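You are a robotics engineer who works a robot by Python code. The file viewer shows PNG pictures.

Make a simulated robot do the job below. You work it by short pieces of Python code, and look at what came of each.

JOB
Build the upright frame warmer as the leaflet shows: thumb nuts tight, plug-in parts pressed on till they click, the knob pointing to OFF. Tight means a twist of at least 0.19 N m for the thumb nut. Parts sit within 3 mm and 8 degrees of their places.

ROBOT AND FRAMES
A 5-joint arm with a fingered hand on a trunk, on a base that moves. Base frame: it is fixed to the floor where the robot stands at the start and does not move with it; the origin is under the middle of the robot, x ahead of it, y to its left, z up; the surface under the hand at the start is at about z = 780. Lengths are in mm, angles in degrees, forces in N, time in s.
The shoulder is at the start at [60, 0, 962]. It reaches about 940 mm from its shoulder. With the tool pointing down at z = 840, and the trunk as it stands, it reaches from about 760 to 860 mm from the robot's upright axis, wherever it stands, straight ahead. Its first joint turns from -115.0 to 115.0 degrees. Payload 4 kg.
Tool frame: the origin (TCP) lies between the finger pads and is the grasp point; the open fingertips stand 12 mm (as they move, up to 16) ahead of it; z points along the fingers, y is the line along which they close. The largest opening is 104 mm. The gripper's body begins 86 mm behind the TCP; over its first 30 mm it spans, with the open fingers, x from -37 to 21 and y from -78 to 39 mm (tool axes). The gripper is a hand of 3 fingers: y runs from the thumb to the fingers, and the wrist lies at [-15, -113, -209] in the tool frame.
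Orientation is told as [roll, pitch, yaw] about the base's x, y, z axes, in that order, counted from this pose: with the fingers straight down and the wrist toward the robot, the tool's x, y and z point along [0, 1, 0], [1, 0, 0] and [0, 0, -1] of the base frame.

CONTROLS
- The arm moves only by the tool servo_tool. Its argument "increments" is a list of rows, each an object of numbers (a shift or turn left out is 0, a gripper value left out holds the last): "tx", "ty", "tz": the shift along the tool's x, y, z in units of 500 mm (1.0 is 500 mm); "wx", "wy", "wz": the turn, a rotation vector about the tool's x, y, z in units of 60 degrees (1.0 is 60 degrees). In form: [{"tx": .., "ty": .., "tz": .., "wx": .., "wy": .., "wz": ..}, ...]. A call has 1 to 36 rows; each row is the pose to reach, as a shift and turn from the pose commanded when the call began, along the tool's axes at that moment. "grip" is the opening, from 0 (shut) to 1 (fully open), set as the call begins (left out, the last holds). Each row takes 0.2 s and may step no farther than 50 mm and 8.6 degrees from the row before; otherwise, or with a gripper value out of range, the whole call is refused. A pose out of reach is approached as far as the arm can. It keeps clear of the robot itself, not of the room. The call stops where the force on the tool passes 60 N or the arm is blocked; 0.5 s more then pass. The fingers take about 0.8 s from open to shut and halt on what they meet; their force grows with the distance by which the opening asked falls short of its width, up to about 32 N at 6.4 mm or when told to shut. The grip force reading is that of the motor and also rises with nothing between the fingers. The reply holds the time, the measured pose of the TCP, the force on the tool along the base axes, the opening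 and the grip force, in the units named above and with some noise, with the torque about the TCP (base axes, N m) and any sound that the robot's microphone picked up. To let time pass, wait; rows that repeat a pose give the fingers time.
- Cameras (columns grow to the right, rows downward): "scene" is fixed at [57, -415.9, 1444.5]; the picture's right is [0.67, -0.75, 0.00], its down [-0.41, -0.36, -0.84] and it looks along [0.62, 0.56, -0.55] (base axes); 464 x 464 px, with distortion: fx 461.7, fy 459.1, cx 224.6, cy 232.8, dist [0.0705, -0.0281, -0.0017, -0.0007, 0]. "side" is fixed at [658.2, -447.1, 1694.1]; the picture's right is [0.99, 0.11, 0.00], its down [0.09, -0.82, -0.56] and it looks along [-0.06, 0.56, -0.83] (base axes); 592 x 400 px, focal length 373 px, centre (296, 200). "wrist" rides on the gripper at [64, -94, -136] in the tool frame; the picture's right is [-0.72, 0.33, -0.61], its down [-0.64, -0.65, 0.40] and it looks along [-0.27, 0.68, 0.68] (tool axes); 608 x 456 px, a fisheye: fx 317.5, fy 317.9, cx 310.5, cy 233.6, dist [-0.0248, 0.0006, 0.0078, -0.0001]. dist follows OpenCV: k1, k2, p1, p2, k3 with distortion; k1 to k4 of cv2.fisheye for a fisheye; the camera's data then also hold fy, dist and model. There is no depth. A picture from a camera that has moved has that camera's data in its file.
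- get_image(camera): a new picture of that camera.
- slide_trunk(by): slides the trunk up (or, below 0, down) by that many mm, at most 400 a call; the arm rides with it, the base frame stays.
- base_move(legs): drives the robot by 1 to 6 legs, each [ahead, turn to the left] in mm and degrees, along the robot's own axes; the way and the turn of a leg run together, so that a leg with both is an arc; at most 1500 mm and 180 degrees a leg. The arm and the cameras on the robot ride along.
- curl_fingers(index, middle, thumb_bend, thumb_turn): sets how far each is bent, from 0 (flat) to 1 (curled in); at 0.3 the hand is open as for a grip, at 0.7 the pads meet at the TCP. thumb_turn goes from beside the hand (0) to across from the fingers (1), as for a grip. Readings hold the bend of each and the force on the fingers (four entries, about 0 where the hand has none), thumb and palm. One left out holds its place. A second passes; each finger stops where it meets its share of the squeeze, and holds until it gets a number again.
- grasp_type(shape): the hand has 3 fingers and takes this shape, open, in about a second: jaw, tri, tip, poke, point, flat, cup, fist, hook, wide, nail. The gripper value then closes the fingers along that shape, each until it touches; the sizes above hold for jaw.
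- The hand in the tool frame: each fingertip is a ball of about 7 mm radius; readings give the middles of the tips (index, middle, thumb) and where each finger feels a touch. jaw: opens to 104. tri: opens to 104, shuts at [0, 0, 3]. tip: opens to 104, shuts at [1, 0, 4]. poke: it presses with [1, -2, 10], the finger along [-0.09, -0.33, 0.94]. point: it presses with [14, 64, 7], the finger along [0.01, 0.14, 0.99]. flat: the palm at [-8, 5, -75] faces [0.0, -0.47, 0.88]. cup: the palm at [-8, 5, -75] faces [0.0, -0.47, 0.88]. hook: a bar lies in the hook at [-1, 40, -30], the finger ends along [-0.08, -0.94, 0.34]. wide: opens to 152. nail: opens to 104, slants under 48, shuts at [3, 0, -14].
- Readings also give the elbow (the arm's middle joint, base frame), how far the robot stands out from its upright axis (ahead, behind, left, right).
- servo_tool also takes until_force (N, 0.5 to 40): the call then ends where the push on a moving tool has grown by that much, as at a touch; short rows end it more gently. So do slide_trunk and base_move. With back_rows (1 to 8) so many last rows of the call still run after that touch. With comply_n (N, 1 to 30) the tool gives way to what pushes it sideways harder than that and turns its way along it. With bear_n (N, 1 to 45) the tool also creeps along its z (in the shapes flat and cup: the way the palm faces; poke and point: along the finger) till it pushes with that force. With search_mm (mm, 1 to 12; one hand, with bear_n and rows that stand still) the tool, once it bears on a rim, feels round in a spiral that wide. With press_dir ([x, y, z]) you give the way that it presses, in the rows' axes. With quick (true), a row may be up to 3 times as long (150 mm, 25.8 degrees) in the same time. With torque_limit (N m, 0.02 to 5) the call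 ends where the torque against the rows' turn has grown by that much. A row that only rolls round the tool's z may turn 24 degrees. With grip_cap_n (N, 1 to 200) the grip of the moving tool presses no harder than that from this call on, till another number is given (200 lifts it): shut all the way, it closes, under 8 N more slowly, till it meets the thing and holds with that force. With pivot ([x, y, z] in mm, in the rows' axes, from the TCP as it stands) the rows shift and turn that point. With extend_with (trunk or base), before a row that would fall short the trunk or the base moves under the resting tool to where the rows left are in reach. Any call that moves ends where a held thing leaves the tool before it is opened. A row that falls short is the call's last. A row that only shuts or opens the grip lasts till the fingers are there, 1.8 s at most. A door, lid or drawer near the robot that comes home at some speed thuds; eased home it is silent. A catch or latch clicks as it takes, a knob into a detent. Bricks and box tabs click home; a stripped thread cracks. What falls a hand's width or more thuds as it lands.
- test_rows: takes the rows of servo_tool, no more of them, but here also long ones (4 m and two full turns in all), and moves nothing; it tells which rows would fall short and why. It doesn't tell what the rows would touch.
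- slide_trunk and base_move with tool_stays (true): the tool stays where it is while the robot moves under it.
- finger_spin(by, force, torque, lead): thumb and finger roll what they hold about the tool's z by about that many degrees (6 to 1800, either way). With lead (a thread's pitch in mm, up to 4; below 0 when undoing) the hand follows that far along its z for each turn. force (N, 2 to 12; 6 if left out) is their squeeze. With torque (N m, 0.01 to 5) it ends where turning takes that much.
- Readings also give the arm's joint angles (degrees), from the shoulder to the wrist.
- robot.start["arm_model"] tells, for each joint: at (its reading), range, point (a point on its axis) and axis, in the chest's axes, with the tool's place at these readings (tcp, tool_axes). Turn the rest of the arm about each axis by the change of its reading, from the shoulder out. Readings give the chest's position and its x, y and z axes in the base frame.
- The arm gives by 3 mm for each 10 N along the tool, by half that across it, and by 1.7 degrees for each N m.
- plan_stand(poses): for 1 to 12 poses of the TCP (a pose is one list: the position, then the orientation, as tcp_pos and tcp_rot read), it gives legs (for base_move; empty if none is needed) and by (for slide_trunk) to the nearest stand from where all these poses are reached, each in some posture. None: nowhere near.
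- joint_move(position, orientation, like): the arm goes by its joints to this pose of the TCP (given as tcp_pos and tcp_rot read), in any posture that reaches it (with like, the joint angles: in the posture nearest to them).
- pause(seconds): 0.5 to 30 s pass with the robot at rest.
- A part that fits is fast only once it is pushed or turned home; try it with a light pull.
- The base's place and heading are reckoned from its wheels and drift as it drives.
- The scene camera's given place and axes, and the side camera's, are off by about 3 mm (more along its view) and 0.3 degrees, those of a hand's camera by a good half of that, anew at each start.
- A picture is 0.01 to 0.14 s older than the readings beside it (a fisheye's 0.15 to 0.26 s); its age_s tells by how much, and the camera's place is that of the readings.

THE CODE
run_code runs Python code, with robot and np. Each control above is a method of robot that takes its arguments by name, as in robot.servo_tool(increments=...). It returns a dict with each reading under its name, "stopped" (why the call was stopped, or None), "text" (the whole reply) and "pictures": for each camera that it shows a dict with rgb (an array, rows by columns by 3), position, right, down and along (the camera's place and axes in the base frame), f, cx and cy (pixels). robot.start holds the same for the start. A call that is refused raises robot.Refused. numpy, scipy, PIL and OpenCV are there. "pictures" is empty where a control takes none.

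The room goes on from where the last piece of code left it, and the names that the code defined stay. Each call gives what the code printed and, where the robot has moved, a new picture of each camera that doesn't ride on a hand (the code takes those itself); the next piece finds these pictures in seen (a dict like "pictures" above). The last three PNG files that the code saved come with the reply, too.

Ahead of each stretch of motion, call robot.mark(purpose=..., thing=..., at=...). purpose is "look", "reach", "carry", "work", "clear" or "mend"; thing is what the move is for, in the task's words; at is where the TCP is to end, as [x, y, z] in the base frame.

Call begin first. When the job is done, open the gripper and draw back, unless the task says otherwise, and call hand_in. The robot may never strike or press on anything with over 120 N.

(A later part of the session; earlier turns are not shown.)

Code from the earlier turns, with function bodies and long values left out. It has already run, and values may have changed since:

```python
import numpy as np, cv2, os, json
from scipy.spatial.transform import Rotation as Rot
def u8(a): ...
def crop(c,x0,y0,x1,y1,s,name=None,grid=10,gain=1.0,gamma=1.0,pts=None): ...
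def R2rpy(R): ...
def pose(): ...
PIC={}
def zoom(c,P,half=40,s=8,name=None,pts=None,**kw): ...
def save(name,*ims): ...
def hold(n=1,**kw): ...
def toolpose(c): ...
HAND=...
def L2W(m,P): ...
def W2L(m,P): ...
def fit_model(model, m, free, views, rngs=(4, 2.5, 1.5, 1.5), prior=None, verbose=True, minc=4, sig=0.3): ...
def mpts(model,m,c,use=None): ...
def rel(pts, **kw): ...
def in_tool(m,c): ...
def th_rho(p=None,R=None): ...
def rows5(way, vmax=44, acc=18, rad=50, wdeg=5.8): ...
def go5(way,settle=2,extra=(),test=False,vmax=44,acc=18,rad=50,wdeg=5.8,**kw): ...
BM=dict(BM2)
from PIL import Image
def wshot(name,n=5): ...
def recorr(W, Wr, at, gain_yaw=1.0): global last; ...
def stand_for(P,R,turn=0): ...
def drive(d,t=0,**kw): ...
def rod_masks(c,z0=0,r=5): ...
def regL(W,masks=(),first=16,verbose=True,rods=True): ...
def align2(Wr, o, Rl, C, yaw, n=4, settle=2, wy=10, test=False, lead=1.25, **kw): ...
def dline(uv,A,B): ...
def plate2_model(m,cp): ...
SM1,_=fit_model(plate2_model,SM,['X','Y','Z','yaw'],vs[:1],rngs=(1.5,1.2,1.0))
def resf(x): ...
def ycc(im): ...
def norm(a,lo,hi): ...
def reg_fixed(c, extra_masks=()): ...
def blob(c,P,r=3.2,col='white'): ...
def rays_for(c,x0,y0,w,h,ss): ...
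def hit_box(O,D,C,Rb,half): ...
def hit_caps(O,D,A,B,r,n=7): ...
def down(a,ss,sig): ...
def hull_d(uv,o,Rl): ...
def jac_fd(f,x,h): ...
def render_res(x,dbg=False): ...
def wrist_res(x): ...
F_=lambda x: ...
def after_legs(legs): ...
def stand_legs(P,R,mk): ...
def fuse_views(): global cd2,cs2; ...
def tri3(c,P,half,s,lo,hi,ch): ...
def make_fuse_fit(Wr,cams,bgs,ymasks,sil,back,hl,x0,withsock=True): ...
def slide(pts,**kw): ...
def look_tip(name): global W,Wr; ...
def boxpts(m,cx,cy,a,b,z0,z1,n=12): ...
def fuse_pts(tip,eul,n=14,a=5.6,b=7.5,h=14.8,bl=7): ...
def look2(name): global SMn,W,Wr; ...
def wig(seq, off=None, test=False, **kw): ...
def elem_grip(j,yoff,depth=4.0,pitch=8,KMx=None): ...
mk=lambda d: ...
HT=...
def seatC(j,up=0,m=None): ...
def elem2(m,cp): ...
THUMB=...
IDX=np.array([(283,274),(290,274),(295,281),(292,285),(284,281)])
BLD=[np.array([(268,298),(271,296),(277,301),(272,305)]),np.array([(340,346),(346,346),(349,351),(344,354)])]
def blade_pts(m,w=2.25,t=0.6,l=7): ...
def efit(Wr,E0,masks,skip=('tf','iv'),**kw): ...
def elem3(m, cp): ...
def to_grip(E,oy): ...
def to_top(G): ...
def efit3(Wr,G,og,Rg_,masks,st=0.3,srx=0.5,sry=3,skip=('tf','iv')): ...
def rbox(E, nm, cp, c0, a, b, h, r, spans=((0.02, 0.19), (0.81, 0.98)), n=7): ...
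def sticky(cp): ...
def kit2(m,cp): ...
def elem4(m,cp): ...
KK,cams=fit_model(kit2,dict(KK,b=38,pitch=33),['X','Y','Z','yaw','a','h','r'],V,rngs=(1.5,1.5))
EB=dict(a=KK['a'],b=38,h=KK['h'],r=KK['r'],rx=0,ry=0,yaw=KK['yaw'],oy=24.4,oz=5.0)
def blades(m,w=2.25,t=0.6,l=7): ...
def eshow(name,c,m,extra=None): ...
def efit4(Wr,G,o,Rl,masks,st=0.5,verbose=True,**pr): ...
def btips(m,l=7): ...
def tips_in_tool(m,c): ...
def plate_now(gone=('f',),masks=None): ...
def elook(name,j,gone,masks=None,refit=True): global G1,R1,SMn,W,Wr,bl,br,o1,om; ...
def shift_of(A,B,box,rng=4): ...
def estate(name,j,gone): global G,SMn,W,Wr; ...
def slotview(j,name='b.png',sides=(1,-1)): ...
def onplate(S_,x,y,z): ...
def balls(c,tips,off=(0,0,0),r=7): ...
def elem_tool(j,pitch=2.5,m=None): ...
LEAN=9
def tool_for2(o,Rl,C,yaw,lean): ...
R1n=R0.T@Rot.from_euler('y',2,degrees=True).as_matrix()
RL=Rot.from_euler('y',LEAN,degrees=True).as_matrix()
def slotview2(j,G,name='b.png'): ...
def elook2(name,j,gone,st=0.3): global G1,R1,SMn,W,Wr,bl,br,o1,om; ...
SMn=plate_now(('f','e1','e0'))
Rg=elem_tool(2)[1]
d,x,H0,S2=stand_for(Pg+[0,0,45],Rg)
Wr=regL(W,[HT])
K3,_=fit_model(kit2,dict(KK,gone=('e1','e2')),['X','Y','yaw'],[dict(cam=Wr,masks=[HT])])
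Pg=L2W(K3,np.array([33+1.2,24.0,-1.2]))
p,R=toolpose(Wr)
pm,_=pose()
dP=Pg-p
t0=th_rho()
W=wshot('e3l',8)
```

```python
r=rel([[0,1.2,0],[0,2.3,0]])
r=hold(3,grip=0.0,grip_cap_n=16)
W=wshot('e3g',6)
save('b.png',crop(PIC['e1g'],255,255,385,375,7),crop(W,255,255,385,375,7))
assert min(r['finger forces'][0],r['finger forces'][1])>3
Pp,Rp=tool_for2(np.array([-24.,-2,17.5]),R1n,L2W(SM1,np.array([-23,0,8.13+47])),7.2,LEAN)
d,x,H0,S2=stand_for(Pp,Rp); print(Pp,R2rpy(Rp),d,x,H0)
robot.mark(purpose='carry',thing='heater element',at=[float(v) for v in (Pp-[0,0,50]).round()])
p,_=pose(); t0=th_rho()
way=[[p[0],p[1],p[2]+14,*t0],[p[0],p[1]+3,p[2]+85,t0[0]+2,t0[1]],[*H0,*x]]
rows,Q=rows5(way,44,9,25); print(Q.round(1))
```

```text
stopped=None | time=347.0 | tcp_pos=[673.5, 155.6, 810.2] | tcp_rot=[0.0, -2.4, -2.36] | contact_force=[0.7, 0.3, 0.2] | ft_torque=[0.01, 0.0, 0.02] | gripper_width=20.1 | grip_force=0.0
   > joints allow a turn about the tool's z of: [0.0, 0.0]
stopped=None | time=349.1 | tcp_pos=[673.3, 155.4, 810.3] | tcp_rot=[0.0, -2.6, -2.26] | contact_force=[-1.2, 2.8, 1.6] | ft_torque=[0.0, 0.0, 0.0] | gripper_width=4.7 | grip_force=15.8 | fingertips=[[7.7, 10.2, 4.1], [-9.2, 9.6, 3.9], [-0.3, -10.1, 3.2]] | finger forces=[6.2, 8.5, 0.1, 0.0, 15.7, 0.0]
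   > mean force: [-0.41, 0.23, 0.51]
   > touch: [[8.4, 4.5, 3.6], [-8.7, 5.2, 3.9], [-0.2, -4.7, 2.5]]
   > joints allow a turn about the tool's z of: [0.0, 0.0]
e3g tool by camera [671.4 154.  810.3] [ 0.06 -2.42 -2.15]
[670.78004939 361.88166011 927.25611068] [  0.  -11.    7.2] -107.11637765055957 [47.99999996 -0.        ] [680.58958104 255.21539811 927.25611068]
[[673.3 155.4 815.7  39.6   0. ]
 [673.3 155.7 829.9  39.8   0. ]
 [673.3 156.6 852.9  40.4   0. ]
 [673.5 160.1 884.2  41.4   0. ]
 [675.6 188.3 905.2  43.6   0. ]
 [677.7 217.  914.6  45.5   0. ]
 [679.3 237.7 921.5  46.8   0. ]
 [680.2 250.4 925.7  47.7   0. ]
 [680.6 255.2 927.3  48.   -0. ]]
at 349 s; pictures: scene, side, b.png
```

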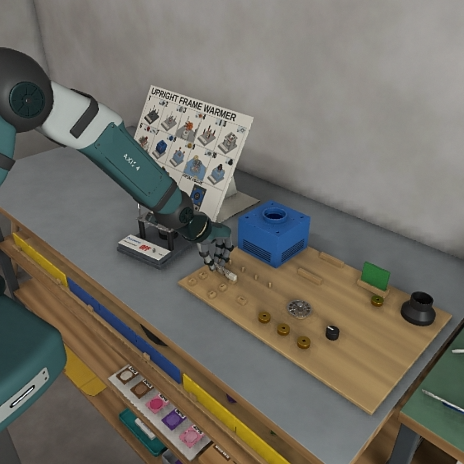

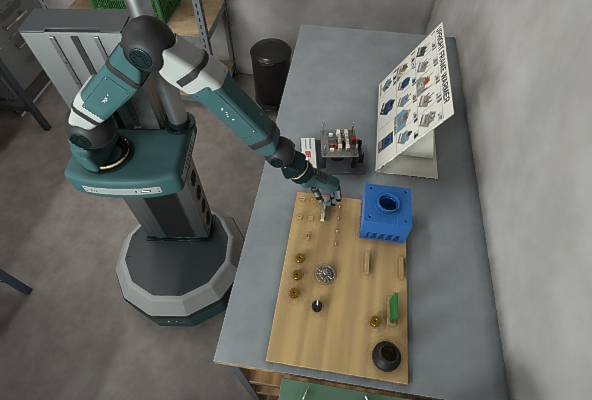

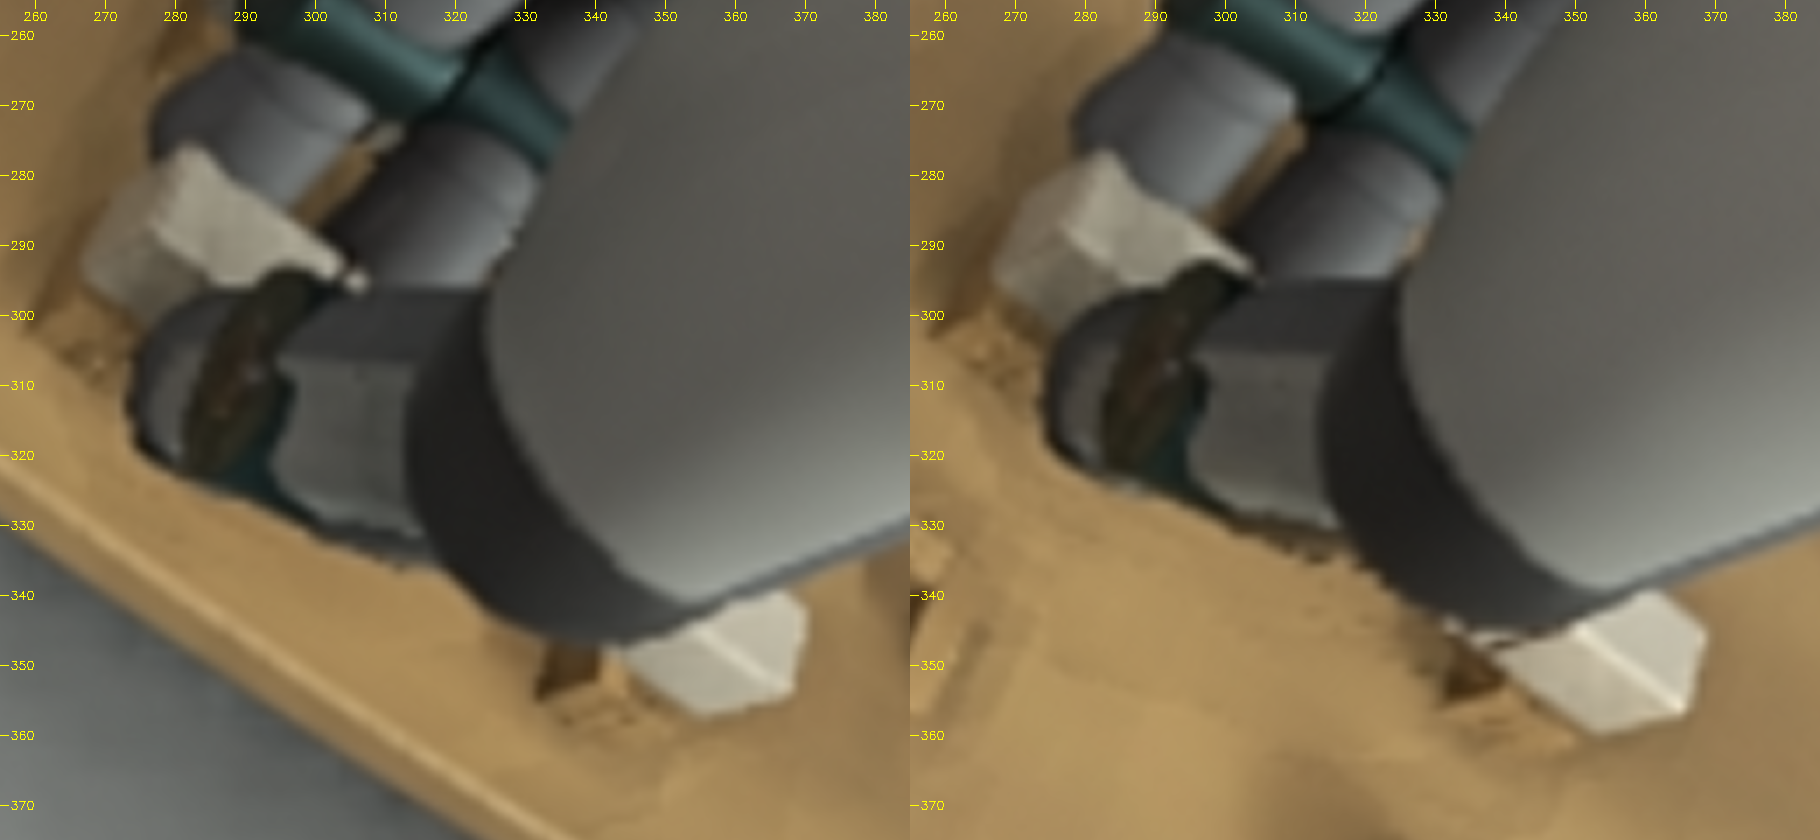

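```python
r=go5(way,acc=9,rad=25,extra=['fingertips','finger forces'])
W=wshot('e3c',12); Wr=regL(W,[HAND]); recorr(W,Wr,pose()[0])
MK3=[THUMB,IDX+[1,0]]+BLD+[BLD[0]+[1,0],BLD[1]+[-2,3]]
EB['oy']=24.2
G1=efit4(Wr,EB,np.array([0.0,-2.1,3.3]),R1n,MK3,st=0.6,ry=4,rx=3)
o1,R1=in_tool(G1,Wr); bl,br=tips_in_tool(G1,Wr); om=(bl+br)/2; print(o1,bl,br)
eshow('a.png',Wr,G1)
Pp,Rp=tool_for2(om,R1,L2W(SM1,np.array([-23,0,8.13+47])),7.2,LEAN)
d,x,H0,S2=stand_for(Pp,Rp); print(Pp,R2rpy(Rp),d,x,H0)
```

```text
stopped=None | time=351.3 | tcp_pos=[680.9, 253.7, 927.2] | tcp_rot=[0.0, -11.0, 6.94] | contact_force=[-0.2, 0.2, -0.3] | ft_torque=[-0.01, -0.02, -0.04] | gripper_width=4.6 | grip_force=16.0 | fingertips=[[7.7, 10.2, 4.1], [-9.2, 9.6, 3.9], [-0.3, -10.1, 3.2]] | finger forces=[6.3, 8.5, 0.0, 0.0, 14.9, 0.0]
   > mean force: [0.47, 0.04, 0.26]
   > touch: [[7.5, 6.2, 3.0], [-9.0, 5.4, 4.4], [-1.2, -5.7, 2.9]]
   > joints allow a turn about the tool's z of: [0.0, 0.0]
e3c tool by camera [679.8 251.7 926.8] [  0.1  -10.94   6.91]
regL {'leaf': 100, 'panel': 26} med 0.025 adj [ 0.43  0.15  0.98 -0.07  0.09 -0.16] sd [0.02 0.02 0.06] tool [680.2  251.9  927.81] [  0.04 -10.84   6.76]
recorr by [0.43 0.15 0.  ] -0.16  total at 700,200: [ 1.1 -5.  -0. ] -0.52
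{'X': '678.91±0.43', 'Y': '251.57±0.16', 'Z': '924.29±0.42', 'yaw': '5.20±0.32', 'rx': '1.19±0.37', 'ry': '-7.93±2.28'}
  view n 39 med 0.11 adj [0. 0. 0. 0. 0. 0.]
[-0.1703006  -1.96220948  3.20909574] [ 6.79977014 -2.49184795 17.36775687] [-55.04931935  -4.21443514  18.29361988]
[671.11320747 362.40035986 927.33971473] [ -1.19317507 -11.8756531    8.83007829] -103.06705202903527 [48.88854116 -1.54988009] [680.25174423 259.7392457  927.33971473]
at 351 s; pictures: scene, side, a.png
```

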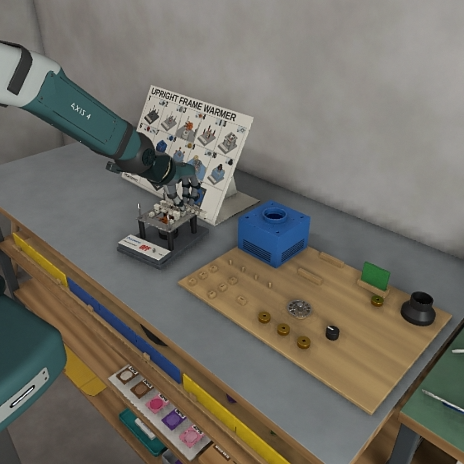

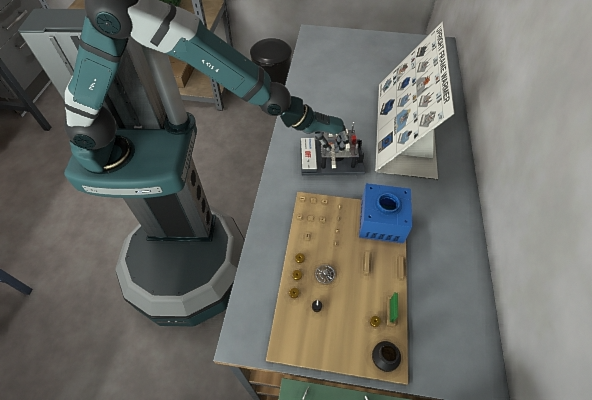

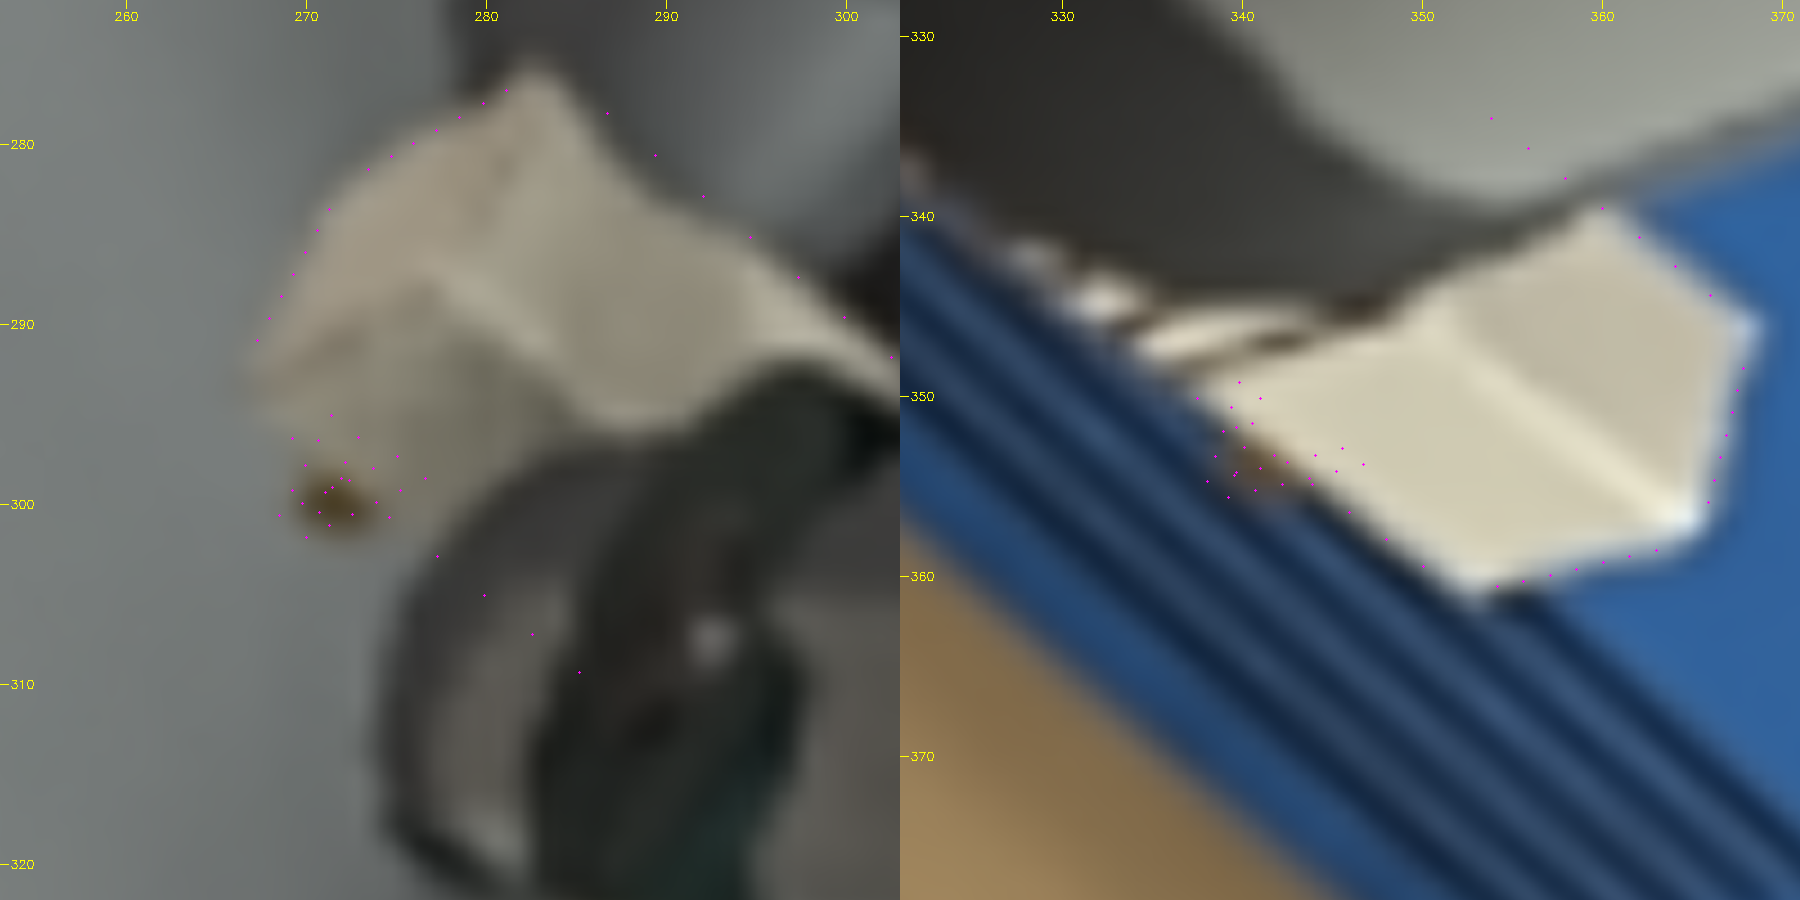

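```python
r=drive(d)
W=wshot('e3d',10); Wr=regL(W,[HAND]); recorr(W,Wr,pose()[0])
G1=efit4(Wr,EB,o1,R1,MK3,st=0.3,ry=2,rx=1.5); o1,R1=in_tool(G1,Wr); bl,br=tips_in_tool(G1,Wr); om=(bl+br)/2; print(o1,bl,br)
print(list(plate2_model(dict(SM1,gone=('f','e1','e0')),W2L(SM1,Wr['position'])).keys()))
Sa,_=fit_model(plate2_model,dict(SMn,gone=('f','e1','e0')),['X','Y','yaw'],[dict(cam=Wr,use=['w'],masks=[HAND]+rod_masks(Wr))],rngs=(2.5,1.5,1.5))
print(W2L(SM1,np.array([Sa['X'],Sa['Y'],Sa['Z']])).round(2))
save('a.png',zoom(Wr,L2W(SM1,np.array([-20,0,5.])),90,9,pts=mpts(plate2_model,Sa,Wr)))
align2(Wr,om,R1@RL,L2W(Sa,np.array([-23+0.25,0,8.13+2.6])),Sa['yaw'],test=True)
```

```text
stopped=None | time=352.9 | tcp_pos=[671.3, 356.5, 926.6] | tcp_rot=[0.0, -10.9, 6.88] | contact_force=[-0.6, 0.1, -0.7] | ft_torque=[0.02, -0.02, -0.04] | gripper_width=4.8 | grip_force=15.9 | robot x, y, heading=[60.9, 327.6, -84.1]
   > touch: [[8.8, 4.9, 3.5], [-8.9, 5.3, 3.8], [-1.3, -5.1, 2.6]]
shoulder [  65.3  267.8 1032.3]
e3d tool by camera [672.2 357.  925.6] [  0.11 -10.92   6.89]
regL {'leaf': 125, 'panel': 23} med 0.026 adj [-1.2  -1.07  1.17 -0.11 -0.   -0.11] sd [0.02 0.02 0.06] tool [671.05 355.96 926.75] [  0.   -10.91   6.8 ]
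recorr by [-1.22 -1.06  0.  ] -0.11  total at 700,200: [-0.5 -6.1 -0. ] -0.63
{'X': '669.80±0.23', 'Y': '355.60±0.13', 'Z': '923.26±0.23', 'yaw': '7.18±0.26', 'rx': '2.05±0.29', 'ry': '-8.09±1.63'}
  view n 35 med 0.13 adj [0. 0. 0. 0. 0. 0.]
[-0.20877416 -1.92108884  3.18450592] [ 7.04895624 -2.65945197 17.18844312] [-54.78824895  -2.35964812  19.4697964 ]
['wL-1o1', 'wL-1o2', 'wL-1s0', 'wL-1s1', 'wL-1s2', 'wL-1s3', 'wR-1o1', 'wR-1o2', 'wR-1s0', 'wR-1s1', 'wR-1s2', 'wR-1s3', 'outL', 'outB', 'outR', 'outF', 'winF', 'winB']
{'X': '698.70±0.26', 'Y': '340.22±0.34', 'yaw': '6.81±0.66'}
  view n 17 med 0.06 adj [0. 0. 0. 0. 0. 0.]
[ 0.6  -1.09  0.  ]
aim: th,rho [48.78  1.56] part [3.17 0.02 6.84] shift [  1.27   4.79 -42.52]
at 353 s; pictures: scene, side, a.png
```

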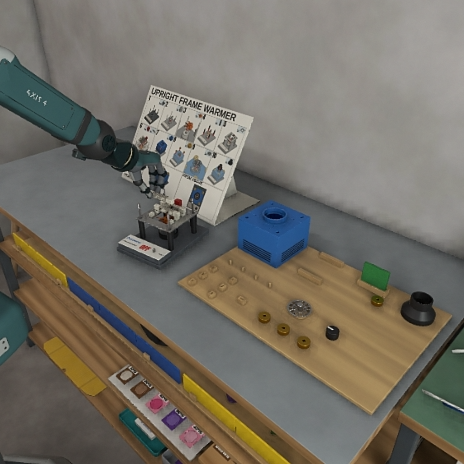

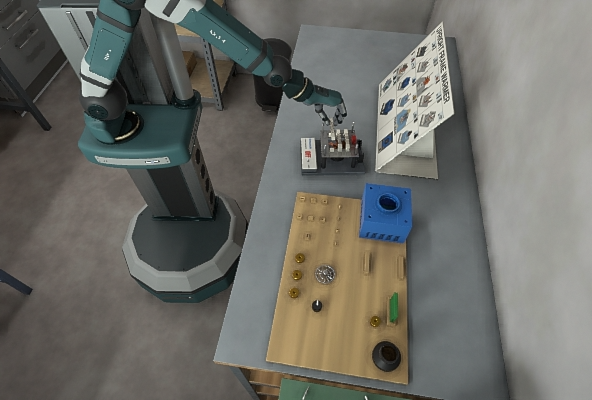

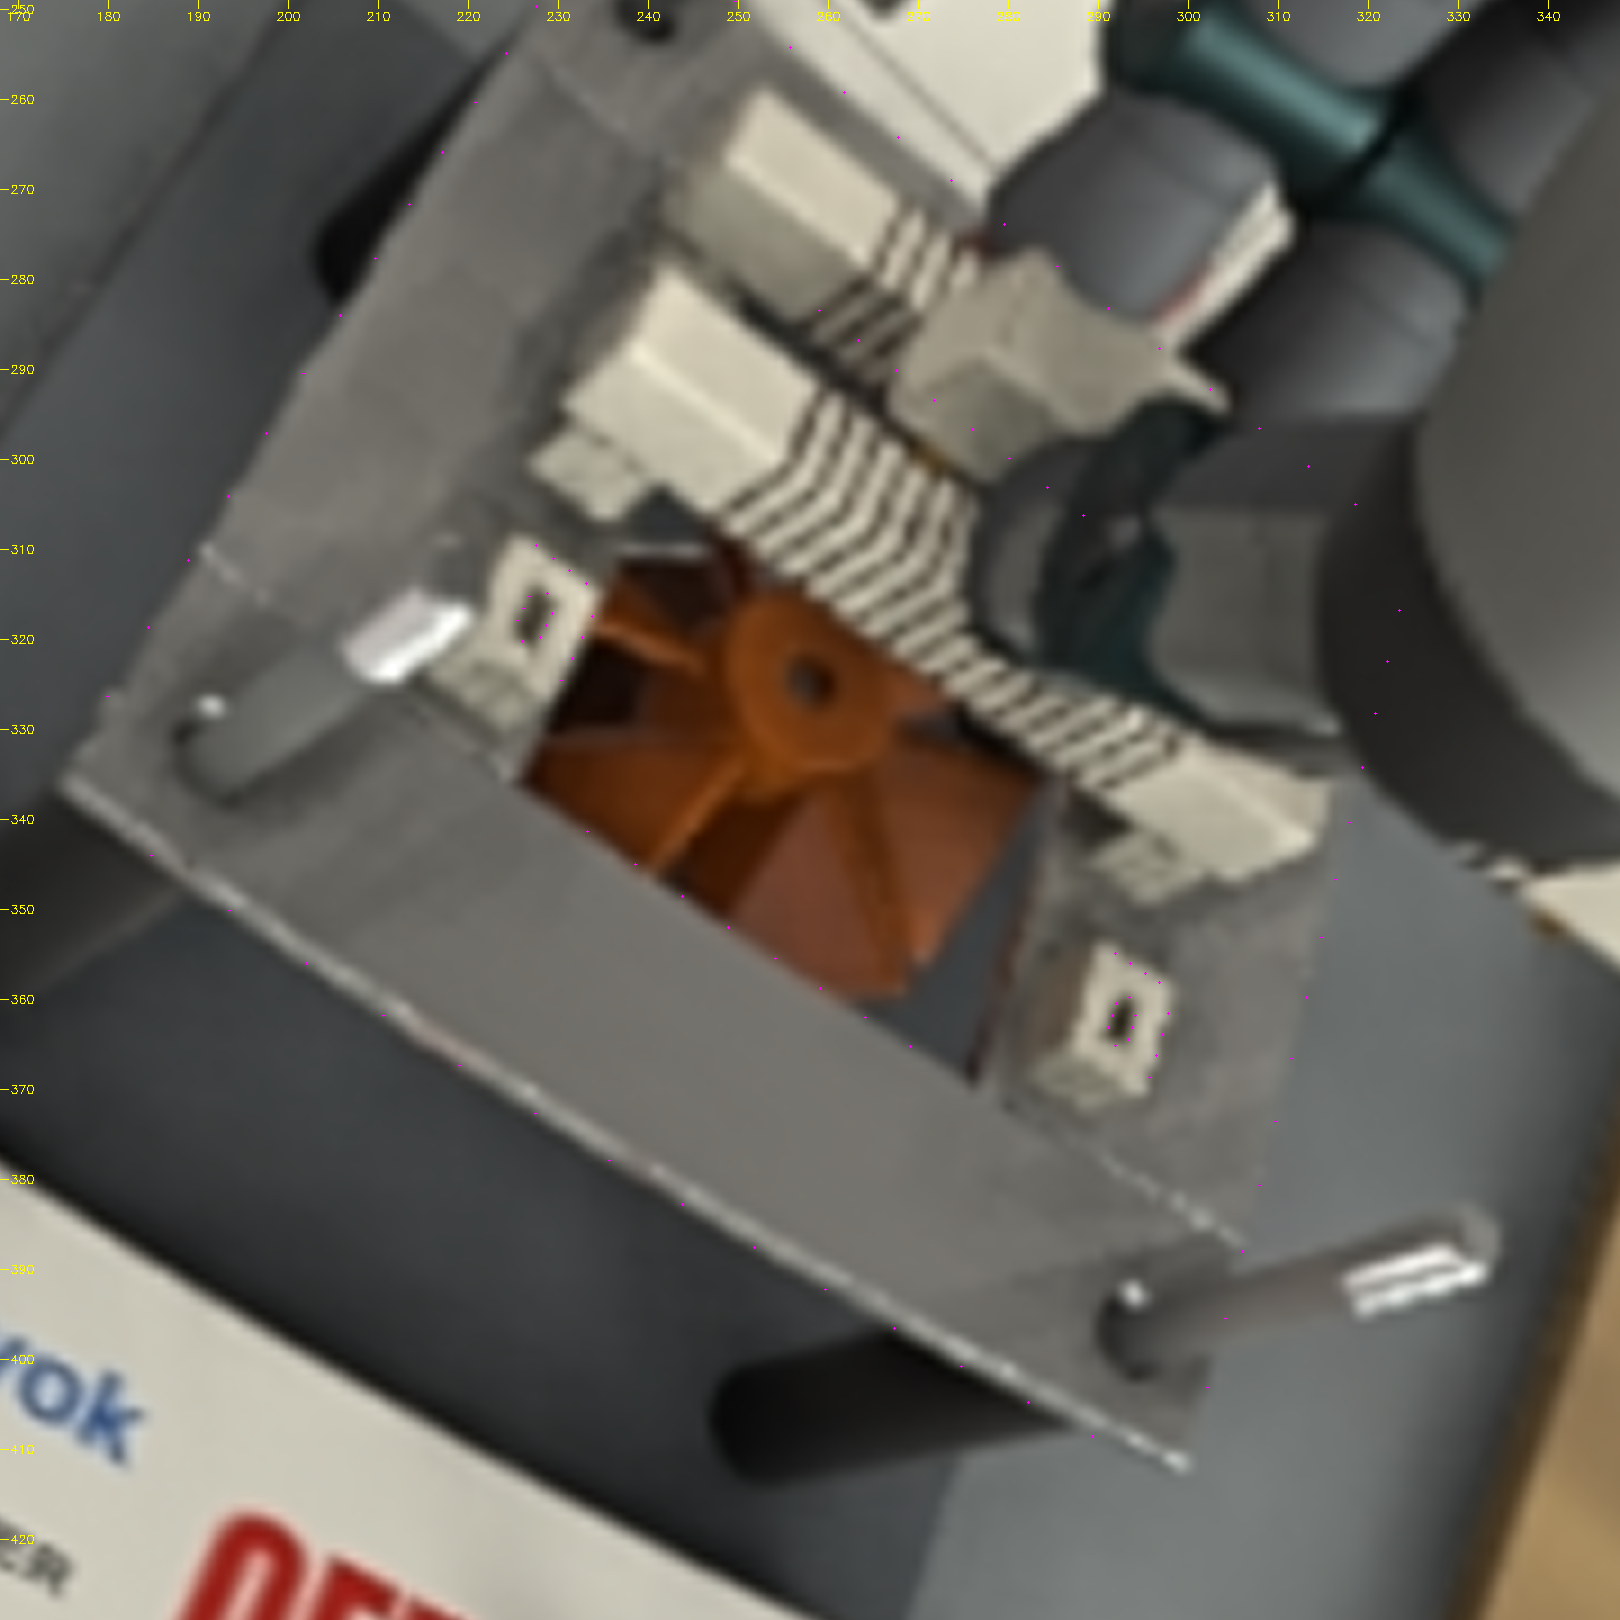

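```python
def plate_now(gone=('f',),masks=None):
    m,_=fit_model(plate2_model,dict(SMn,gone=gone),['X','Y','yaw'],[dict(cam=Wr,use=['w','outF','outL'],skip=('winB',)+(('wL','wR') if 'held' in gone else ()),masks=masks or [HAND])],rngs=(2.5,1.5,1.5),verbose=False)
    print('plate',W2L(SM1,np.array([m['X'],m['Y'],m['Z']])).round(2),round(m['yaw'],2)); return m
So=plate_now(('f','e1','e0','held'))
Sa,_=fit_model(plate2_model,dict(SMn,gone=('f','e1','e0')),['X','Y','yaw'],[dict(cam=Wr,use=['wL','wR'],masks=[THUMB])],rngs=(2.5,1.5,1.5))
print(W2L(SM1,np.array([Sa['X'],Sa['Y'],Sa['Z']])).round(2))
SMn=Sa
Gc=efit4(regL(PIC['e3c'],[HAND],verbose=False),EB,o1,R1,MK3,st=0.3,ry=2,rx=1.5,verbose=False); cc=regL(PIC['e3c'],[HAND],verbose=False)
oc,Rc_=in_tool(Gc,cc); b1,b2=tips_in_tool(Gc,cc)
Rm_=(Rot.from_matrix([Rc_,R1]).mean([0.7,0.3])).as_matrix(); om_=0.7*(b1+b2)/2+0.3*om
r=align2(Wr,om_,Rm_@RL,L2W(Sa,np.array([-23+0.25,0,8.13+3.3])),Sa['yaw'],n=7,lead=1.5)
def elook3(name,j,st=0.3,refit_plate=False):
    global W,Wr,SMn,G1,o1,R1,bl,br,om
    W=wshot(name,12); Wr=regL(W,[HAND],first=8,verbose=False); S_=plate_now(('f','e1','e0','held'))
    if refit_plate: SMn=dict(SMn,X=Sa['X']+S_['X']-So['X'],Y=Sa['Y']+S_['Y']-So['Y'],yaw=Sa['yaw']+S_['yaw']-So['yaw'])
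    G1=efit4(Wr,EB,o1,R1,MK3,st=st,ry=2,rx=1.5,verbose=False); o1,R1=in_tool(G1,Wr); bl,br=tips_in_tool(G1,Wr); om=(bl+br)/2
    e=[W2L(SMn,b)-[23*j,s*30.94,8.13] for b,s in zip(btips(G1),(1,-1))]
    print('grip in tool',o1.round(2),'tool on plate',W2L(SMn,toolpose(Wr)[0]).round(2),'rx,ry,yaw',round(G1['rx'],2),round(G1['ry'],2),round(G1['yaw']-SMn['yaw'],2),'\nblade off its slot: left',e[0].round(2),'right',e[1].round(2))
    save('a.png',crop(Wr,235,255,385,375,10,gain=1.2,pts=mpts(elem4,G1,Wr))); slotview2(j,G1); return e
e=elook3('e3p',-1)
```

```text
plate [ 0.75 -1.1   0.  ] 7.08
{'X': '698.85±0.18', 'Y': '340.43±0.19', 'yaw': '7.12±0.34'}
  view n 32 med 0.08 adj [0. 0. 0. 0. 0. 0.]
[ 0.78 -0.9   0.  ]
aim: th,rho [48.94 -0.79] part [0.87 0.   7.13] shift [  1.21   5.57 -42.78]
stopped=None | time=354.7 | tcp_pos=[671.0, 361.8, 883.9] | tcp_rot=[-0.6, -12.0, 7.97] | contact_force=[0.2, 0.6, 0.5] | ft_torque=[0.0, 0.02, 0.0] | gripper_width=4.8 | grip_force=16.4
   > mean force: [0.29, 0.13, -0.03]
   > touch: [[9.0, 5.8, 2.4], [-9.0, 5.3, 4.0], [-1.0, -5.1, 3.2]]
   > joints allow a turn about the tool's z of: [0.0, 0.0]
e3p tool by camera [671.7 362.  884.5] [ -0.52 -11.92   7.97]
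plate [ 0.83 -1.26  0.  ] 7.77
grip in tool [-0.24 -1.92  3.18] tool on plate [-23.42  23.88  29.87] rx,ry,yaw 1.66 -9.19 1.46 
blade off its slot: left [ 0.44 -0.15  4.34] right [ 2.31 -0.1   2.57]
at 355 s; pictures: scene, side, a.png, b.png
```

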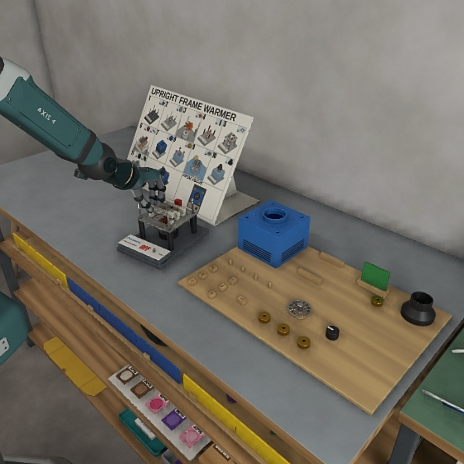

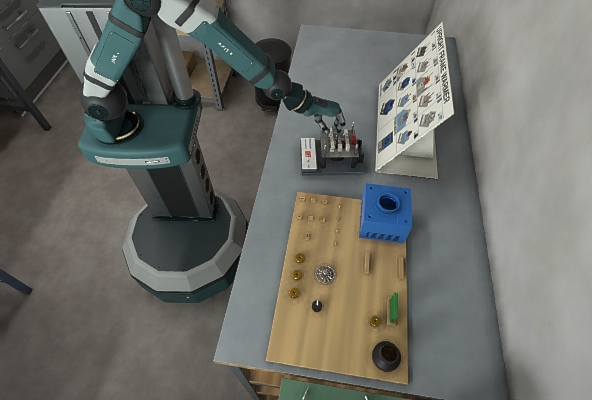

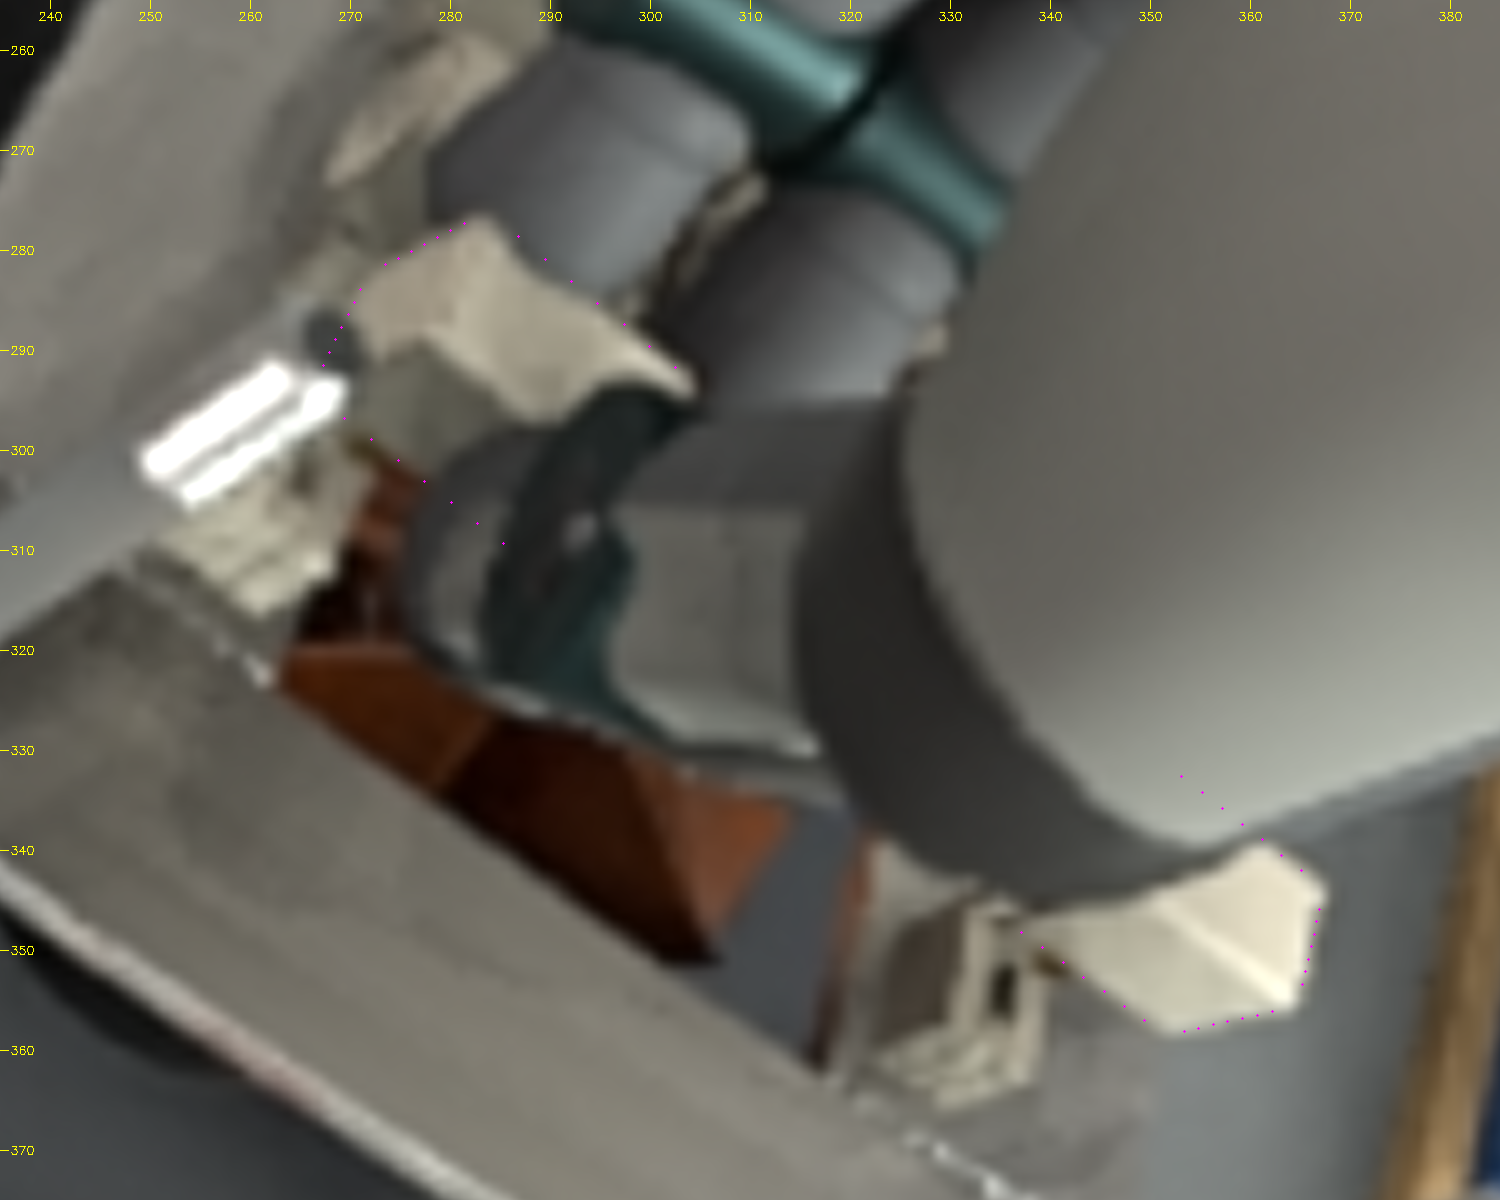

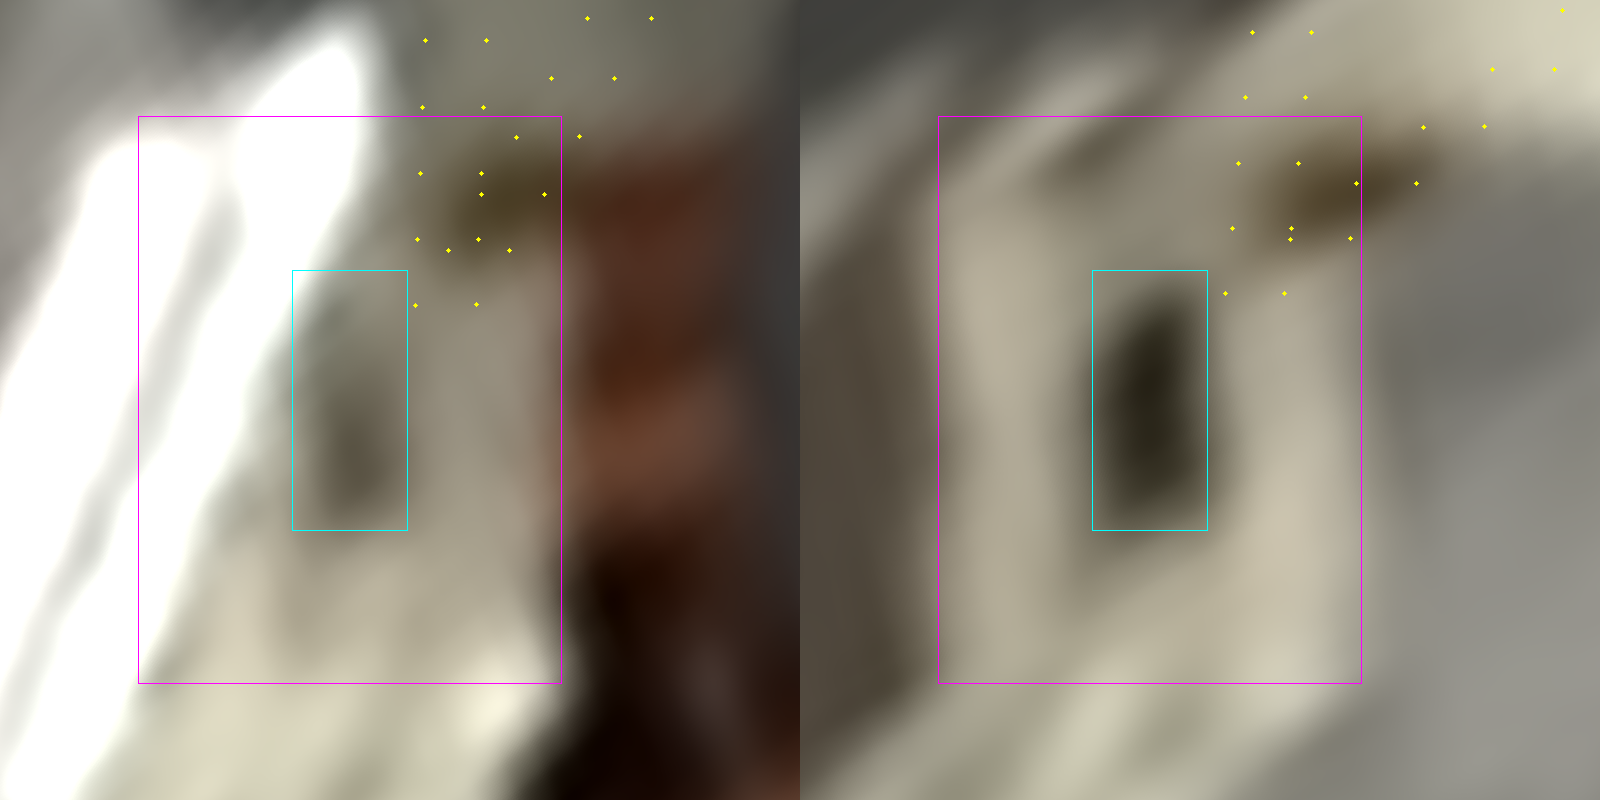

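```python
MK3=MK3+[np.array([(245,300),(262,282),(272,284),(273,294),(255,310)])]
G1=efit4(Wr,EB,o1,R1,MK3,st=0.3,ry=2,rx=1.5); o1,R1=in_tool(G1,Wr); bl,br=tips_in_tool(G1,Wr)
print([(W2L(SMn,b)-[-23,s*30.94,8.13]).round(2) for b,s in zip(btips(G1),(1,-1))])
r=align2(Wr,br,R1@RL,L2W(SMn,np.array([-23+0.35,-30.94+0.05,8.13+1.5])),SMn['yaw']+0.1,n=4,lead=1.2)
e=elook3('e3q',-1)
```

```text
{'X': '671.47±0.25', 'Y': '360.79±0.15', 'Z': '880.90±0.24', 'yaw': '8.60±0.27', 'rx': '1.62±0.33', 'ry': '-9.15±1.70'}
  view n 28 med 0.13 adj [0. 0. 0. 0. 0. 0.]
[array([ 0.41, -0.15,  4.3 ]), array([ 2.29, -0.09,  2.58])]
aim: th,rho [48.83  1.47] part [3.25 0.   7.25] shift [-0.3  -0.42  0.5 ]
stopped=None | time=356.0 | tcp_pos=[670.6, 361.8, 884.3] | tcp_rot=[1.2, -11.6, 6.07] | contact_force=[-0.3, -0.2, 0.5] | ft_torque=[0.02, 0.01, -0.02] | gripper_width=4.8 | grip_force=16.1
   > mean force: [0.01, -0.27, -0.21]
   > touch: [[8.4, 5.2, 3.1], [-9.0, 4.6, 3.3], [-1.0, -4.3, 3.8]]
   > joints allow a turn about the tool's z of: [0.0, 0.0]
e3q tool by camera [670.3 360.8 885.1] [  1.32 -11.66   5.94]
plate [ 0.79 -1.08  0.  ] 7.4
grip in tool [-0.22 -1.93  3.21] tool on plate [-23.78  23.86  30.33] rx,ry,yaw 3.35 -8.78 -0.36 
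blade off its slot: left [0.14 0.33 4.97] right [0.3  0.44 1.4 ]
at 356 s; pictures: scene, side, a.png, b.png
```

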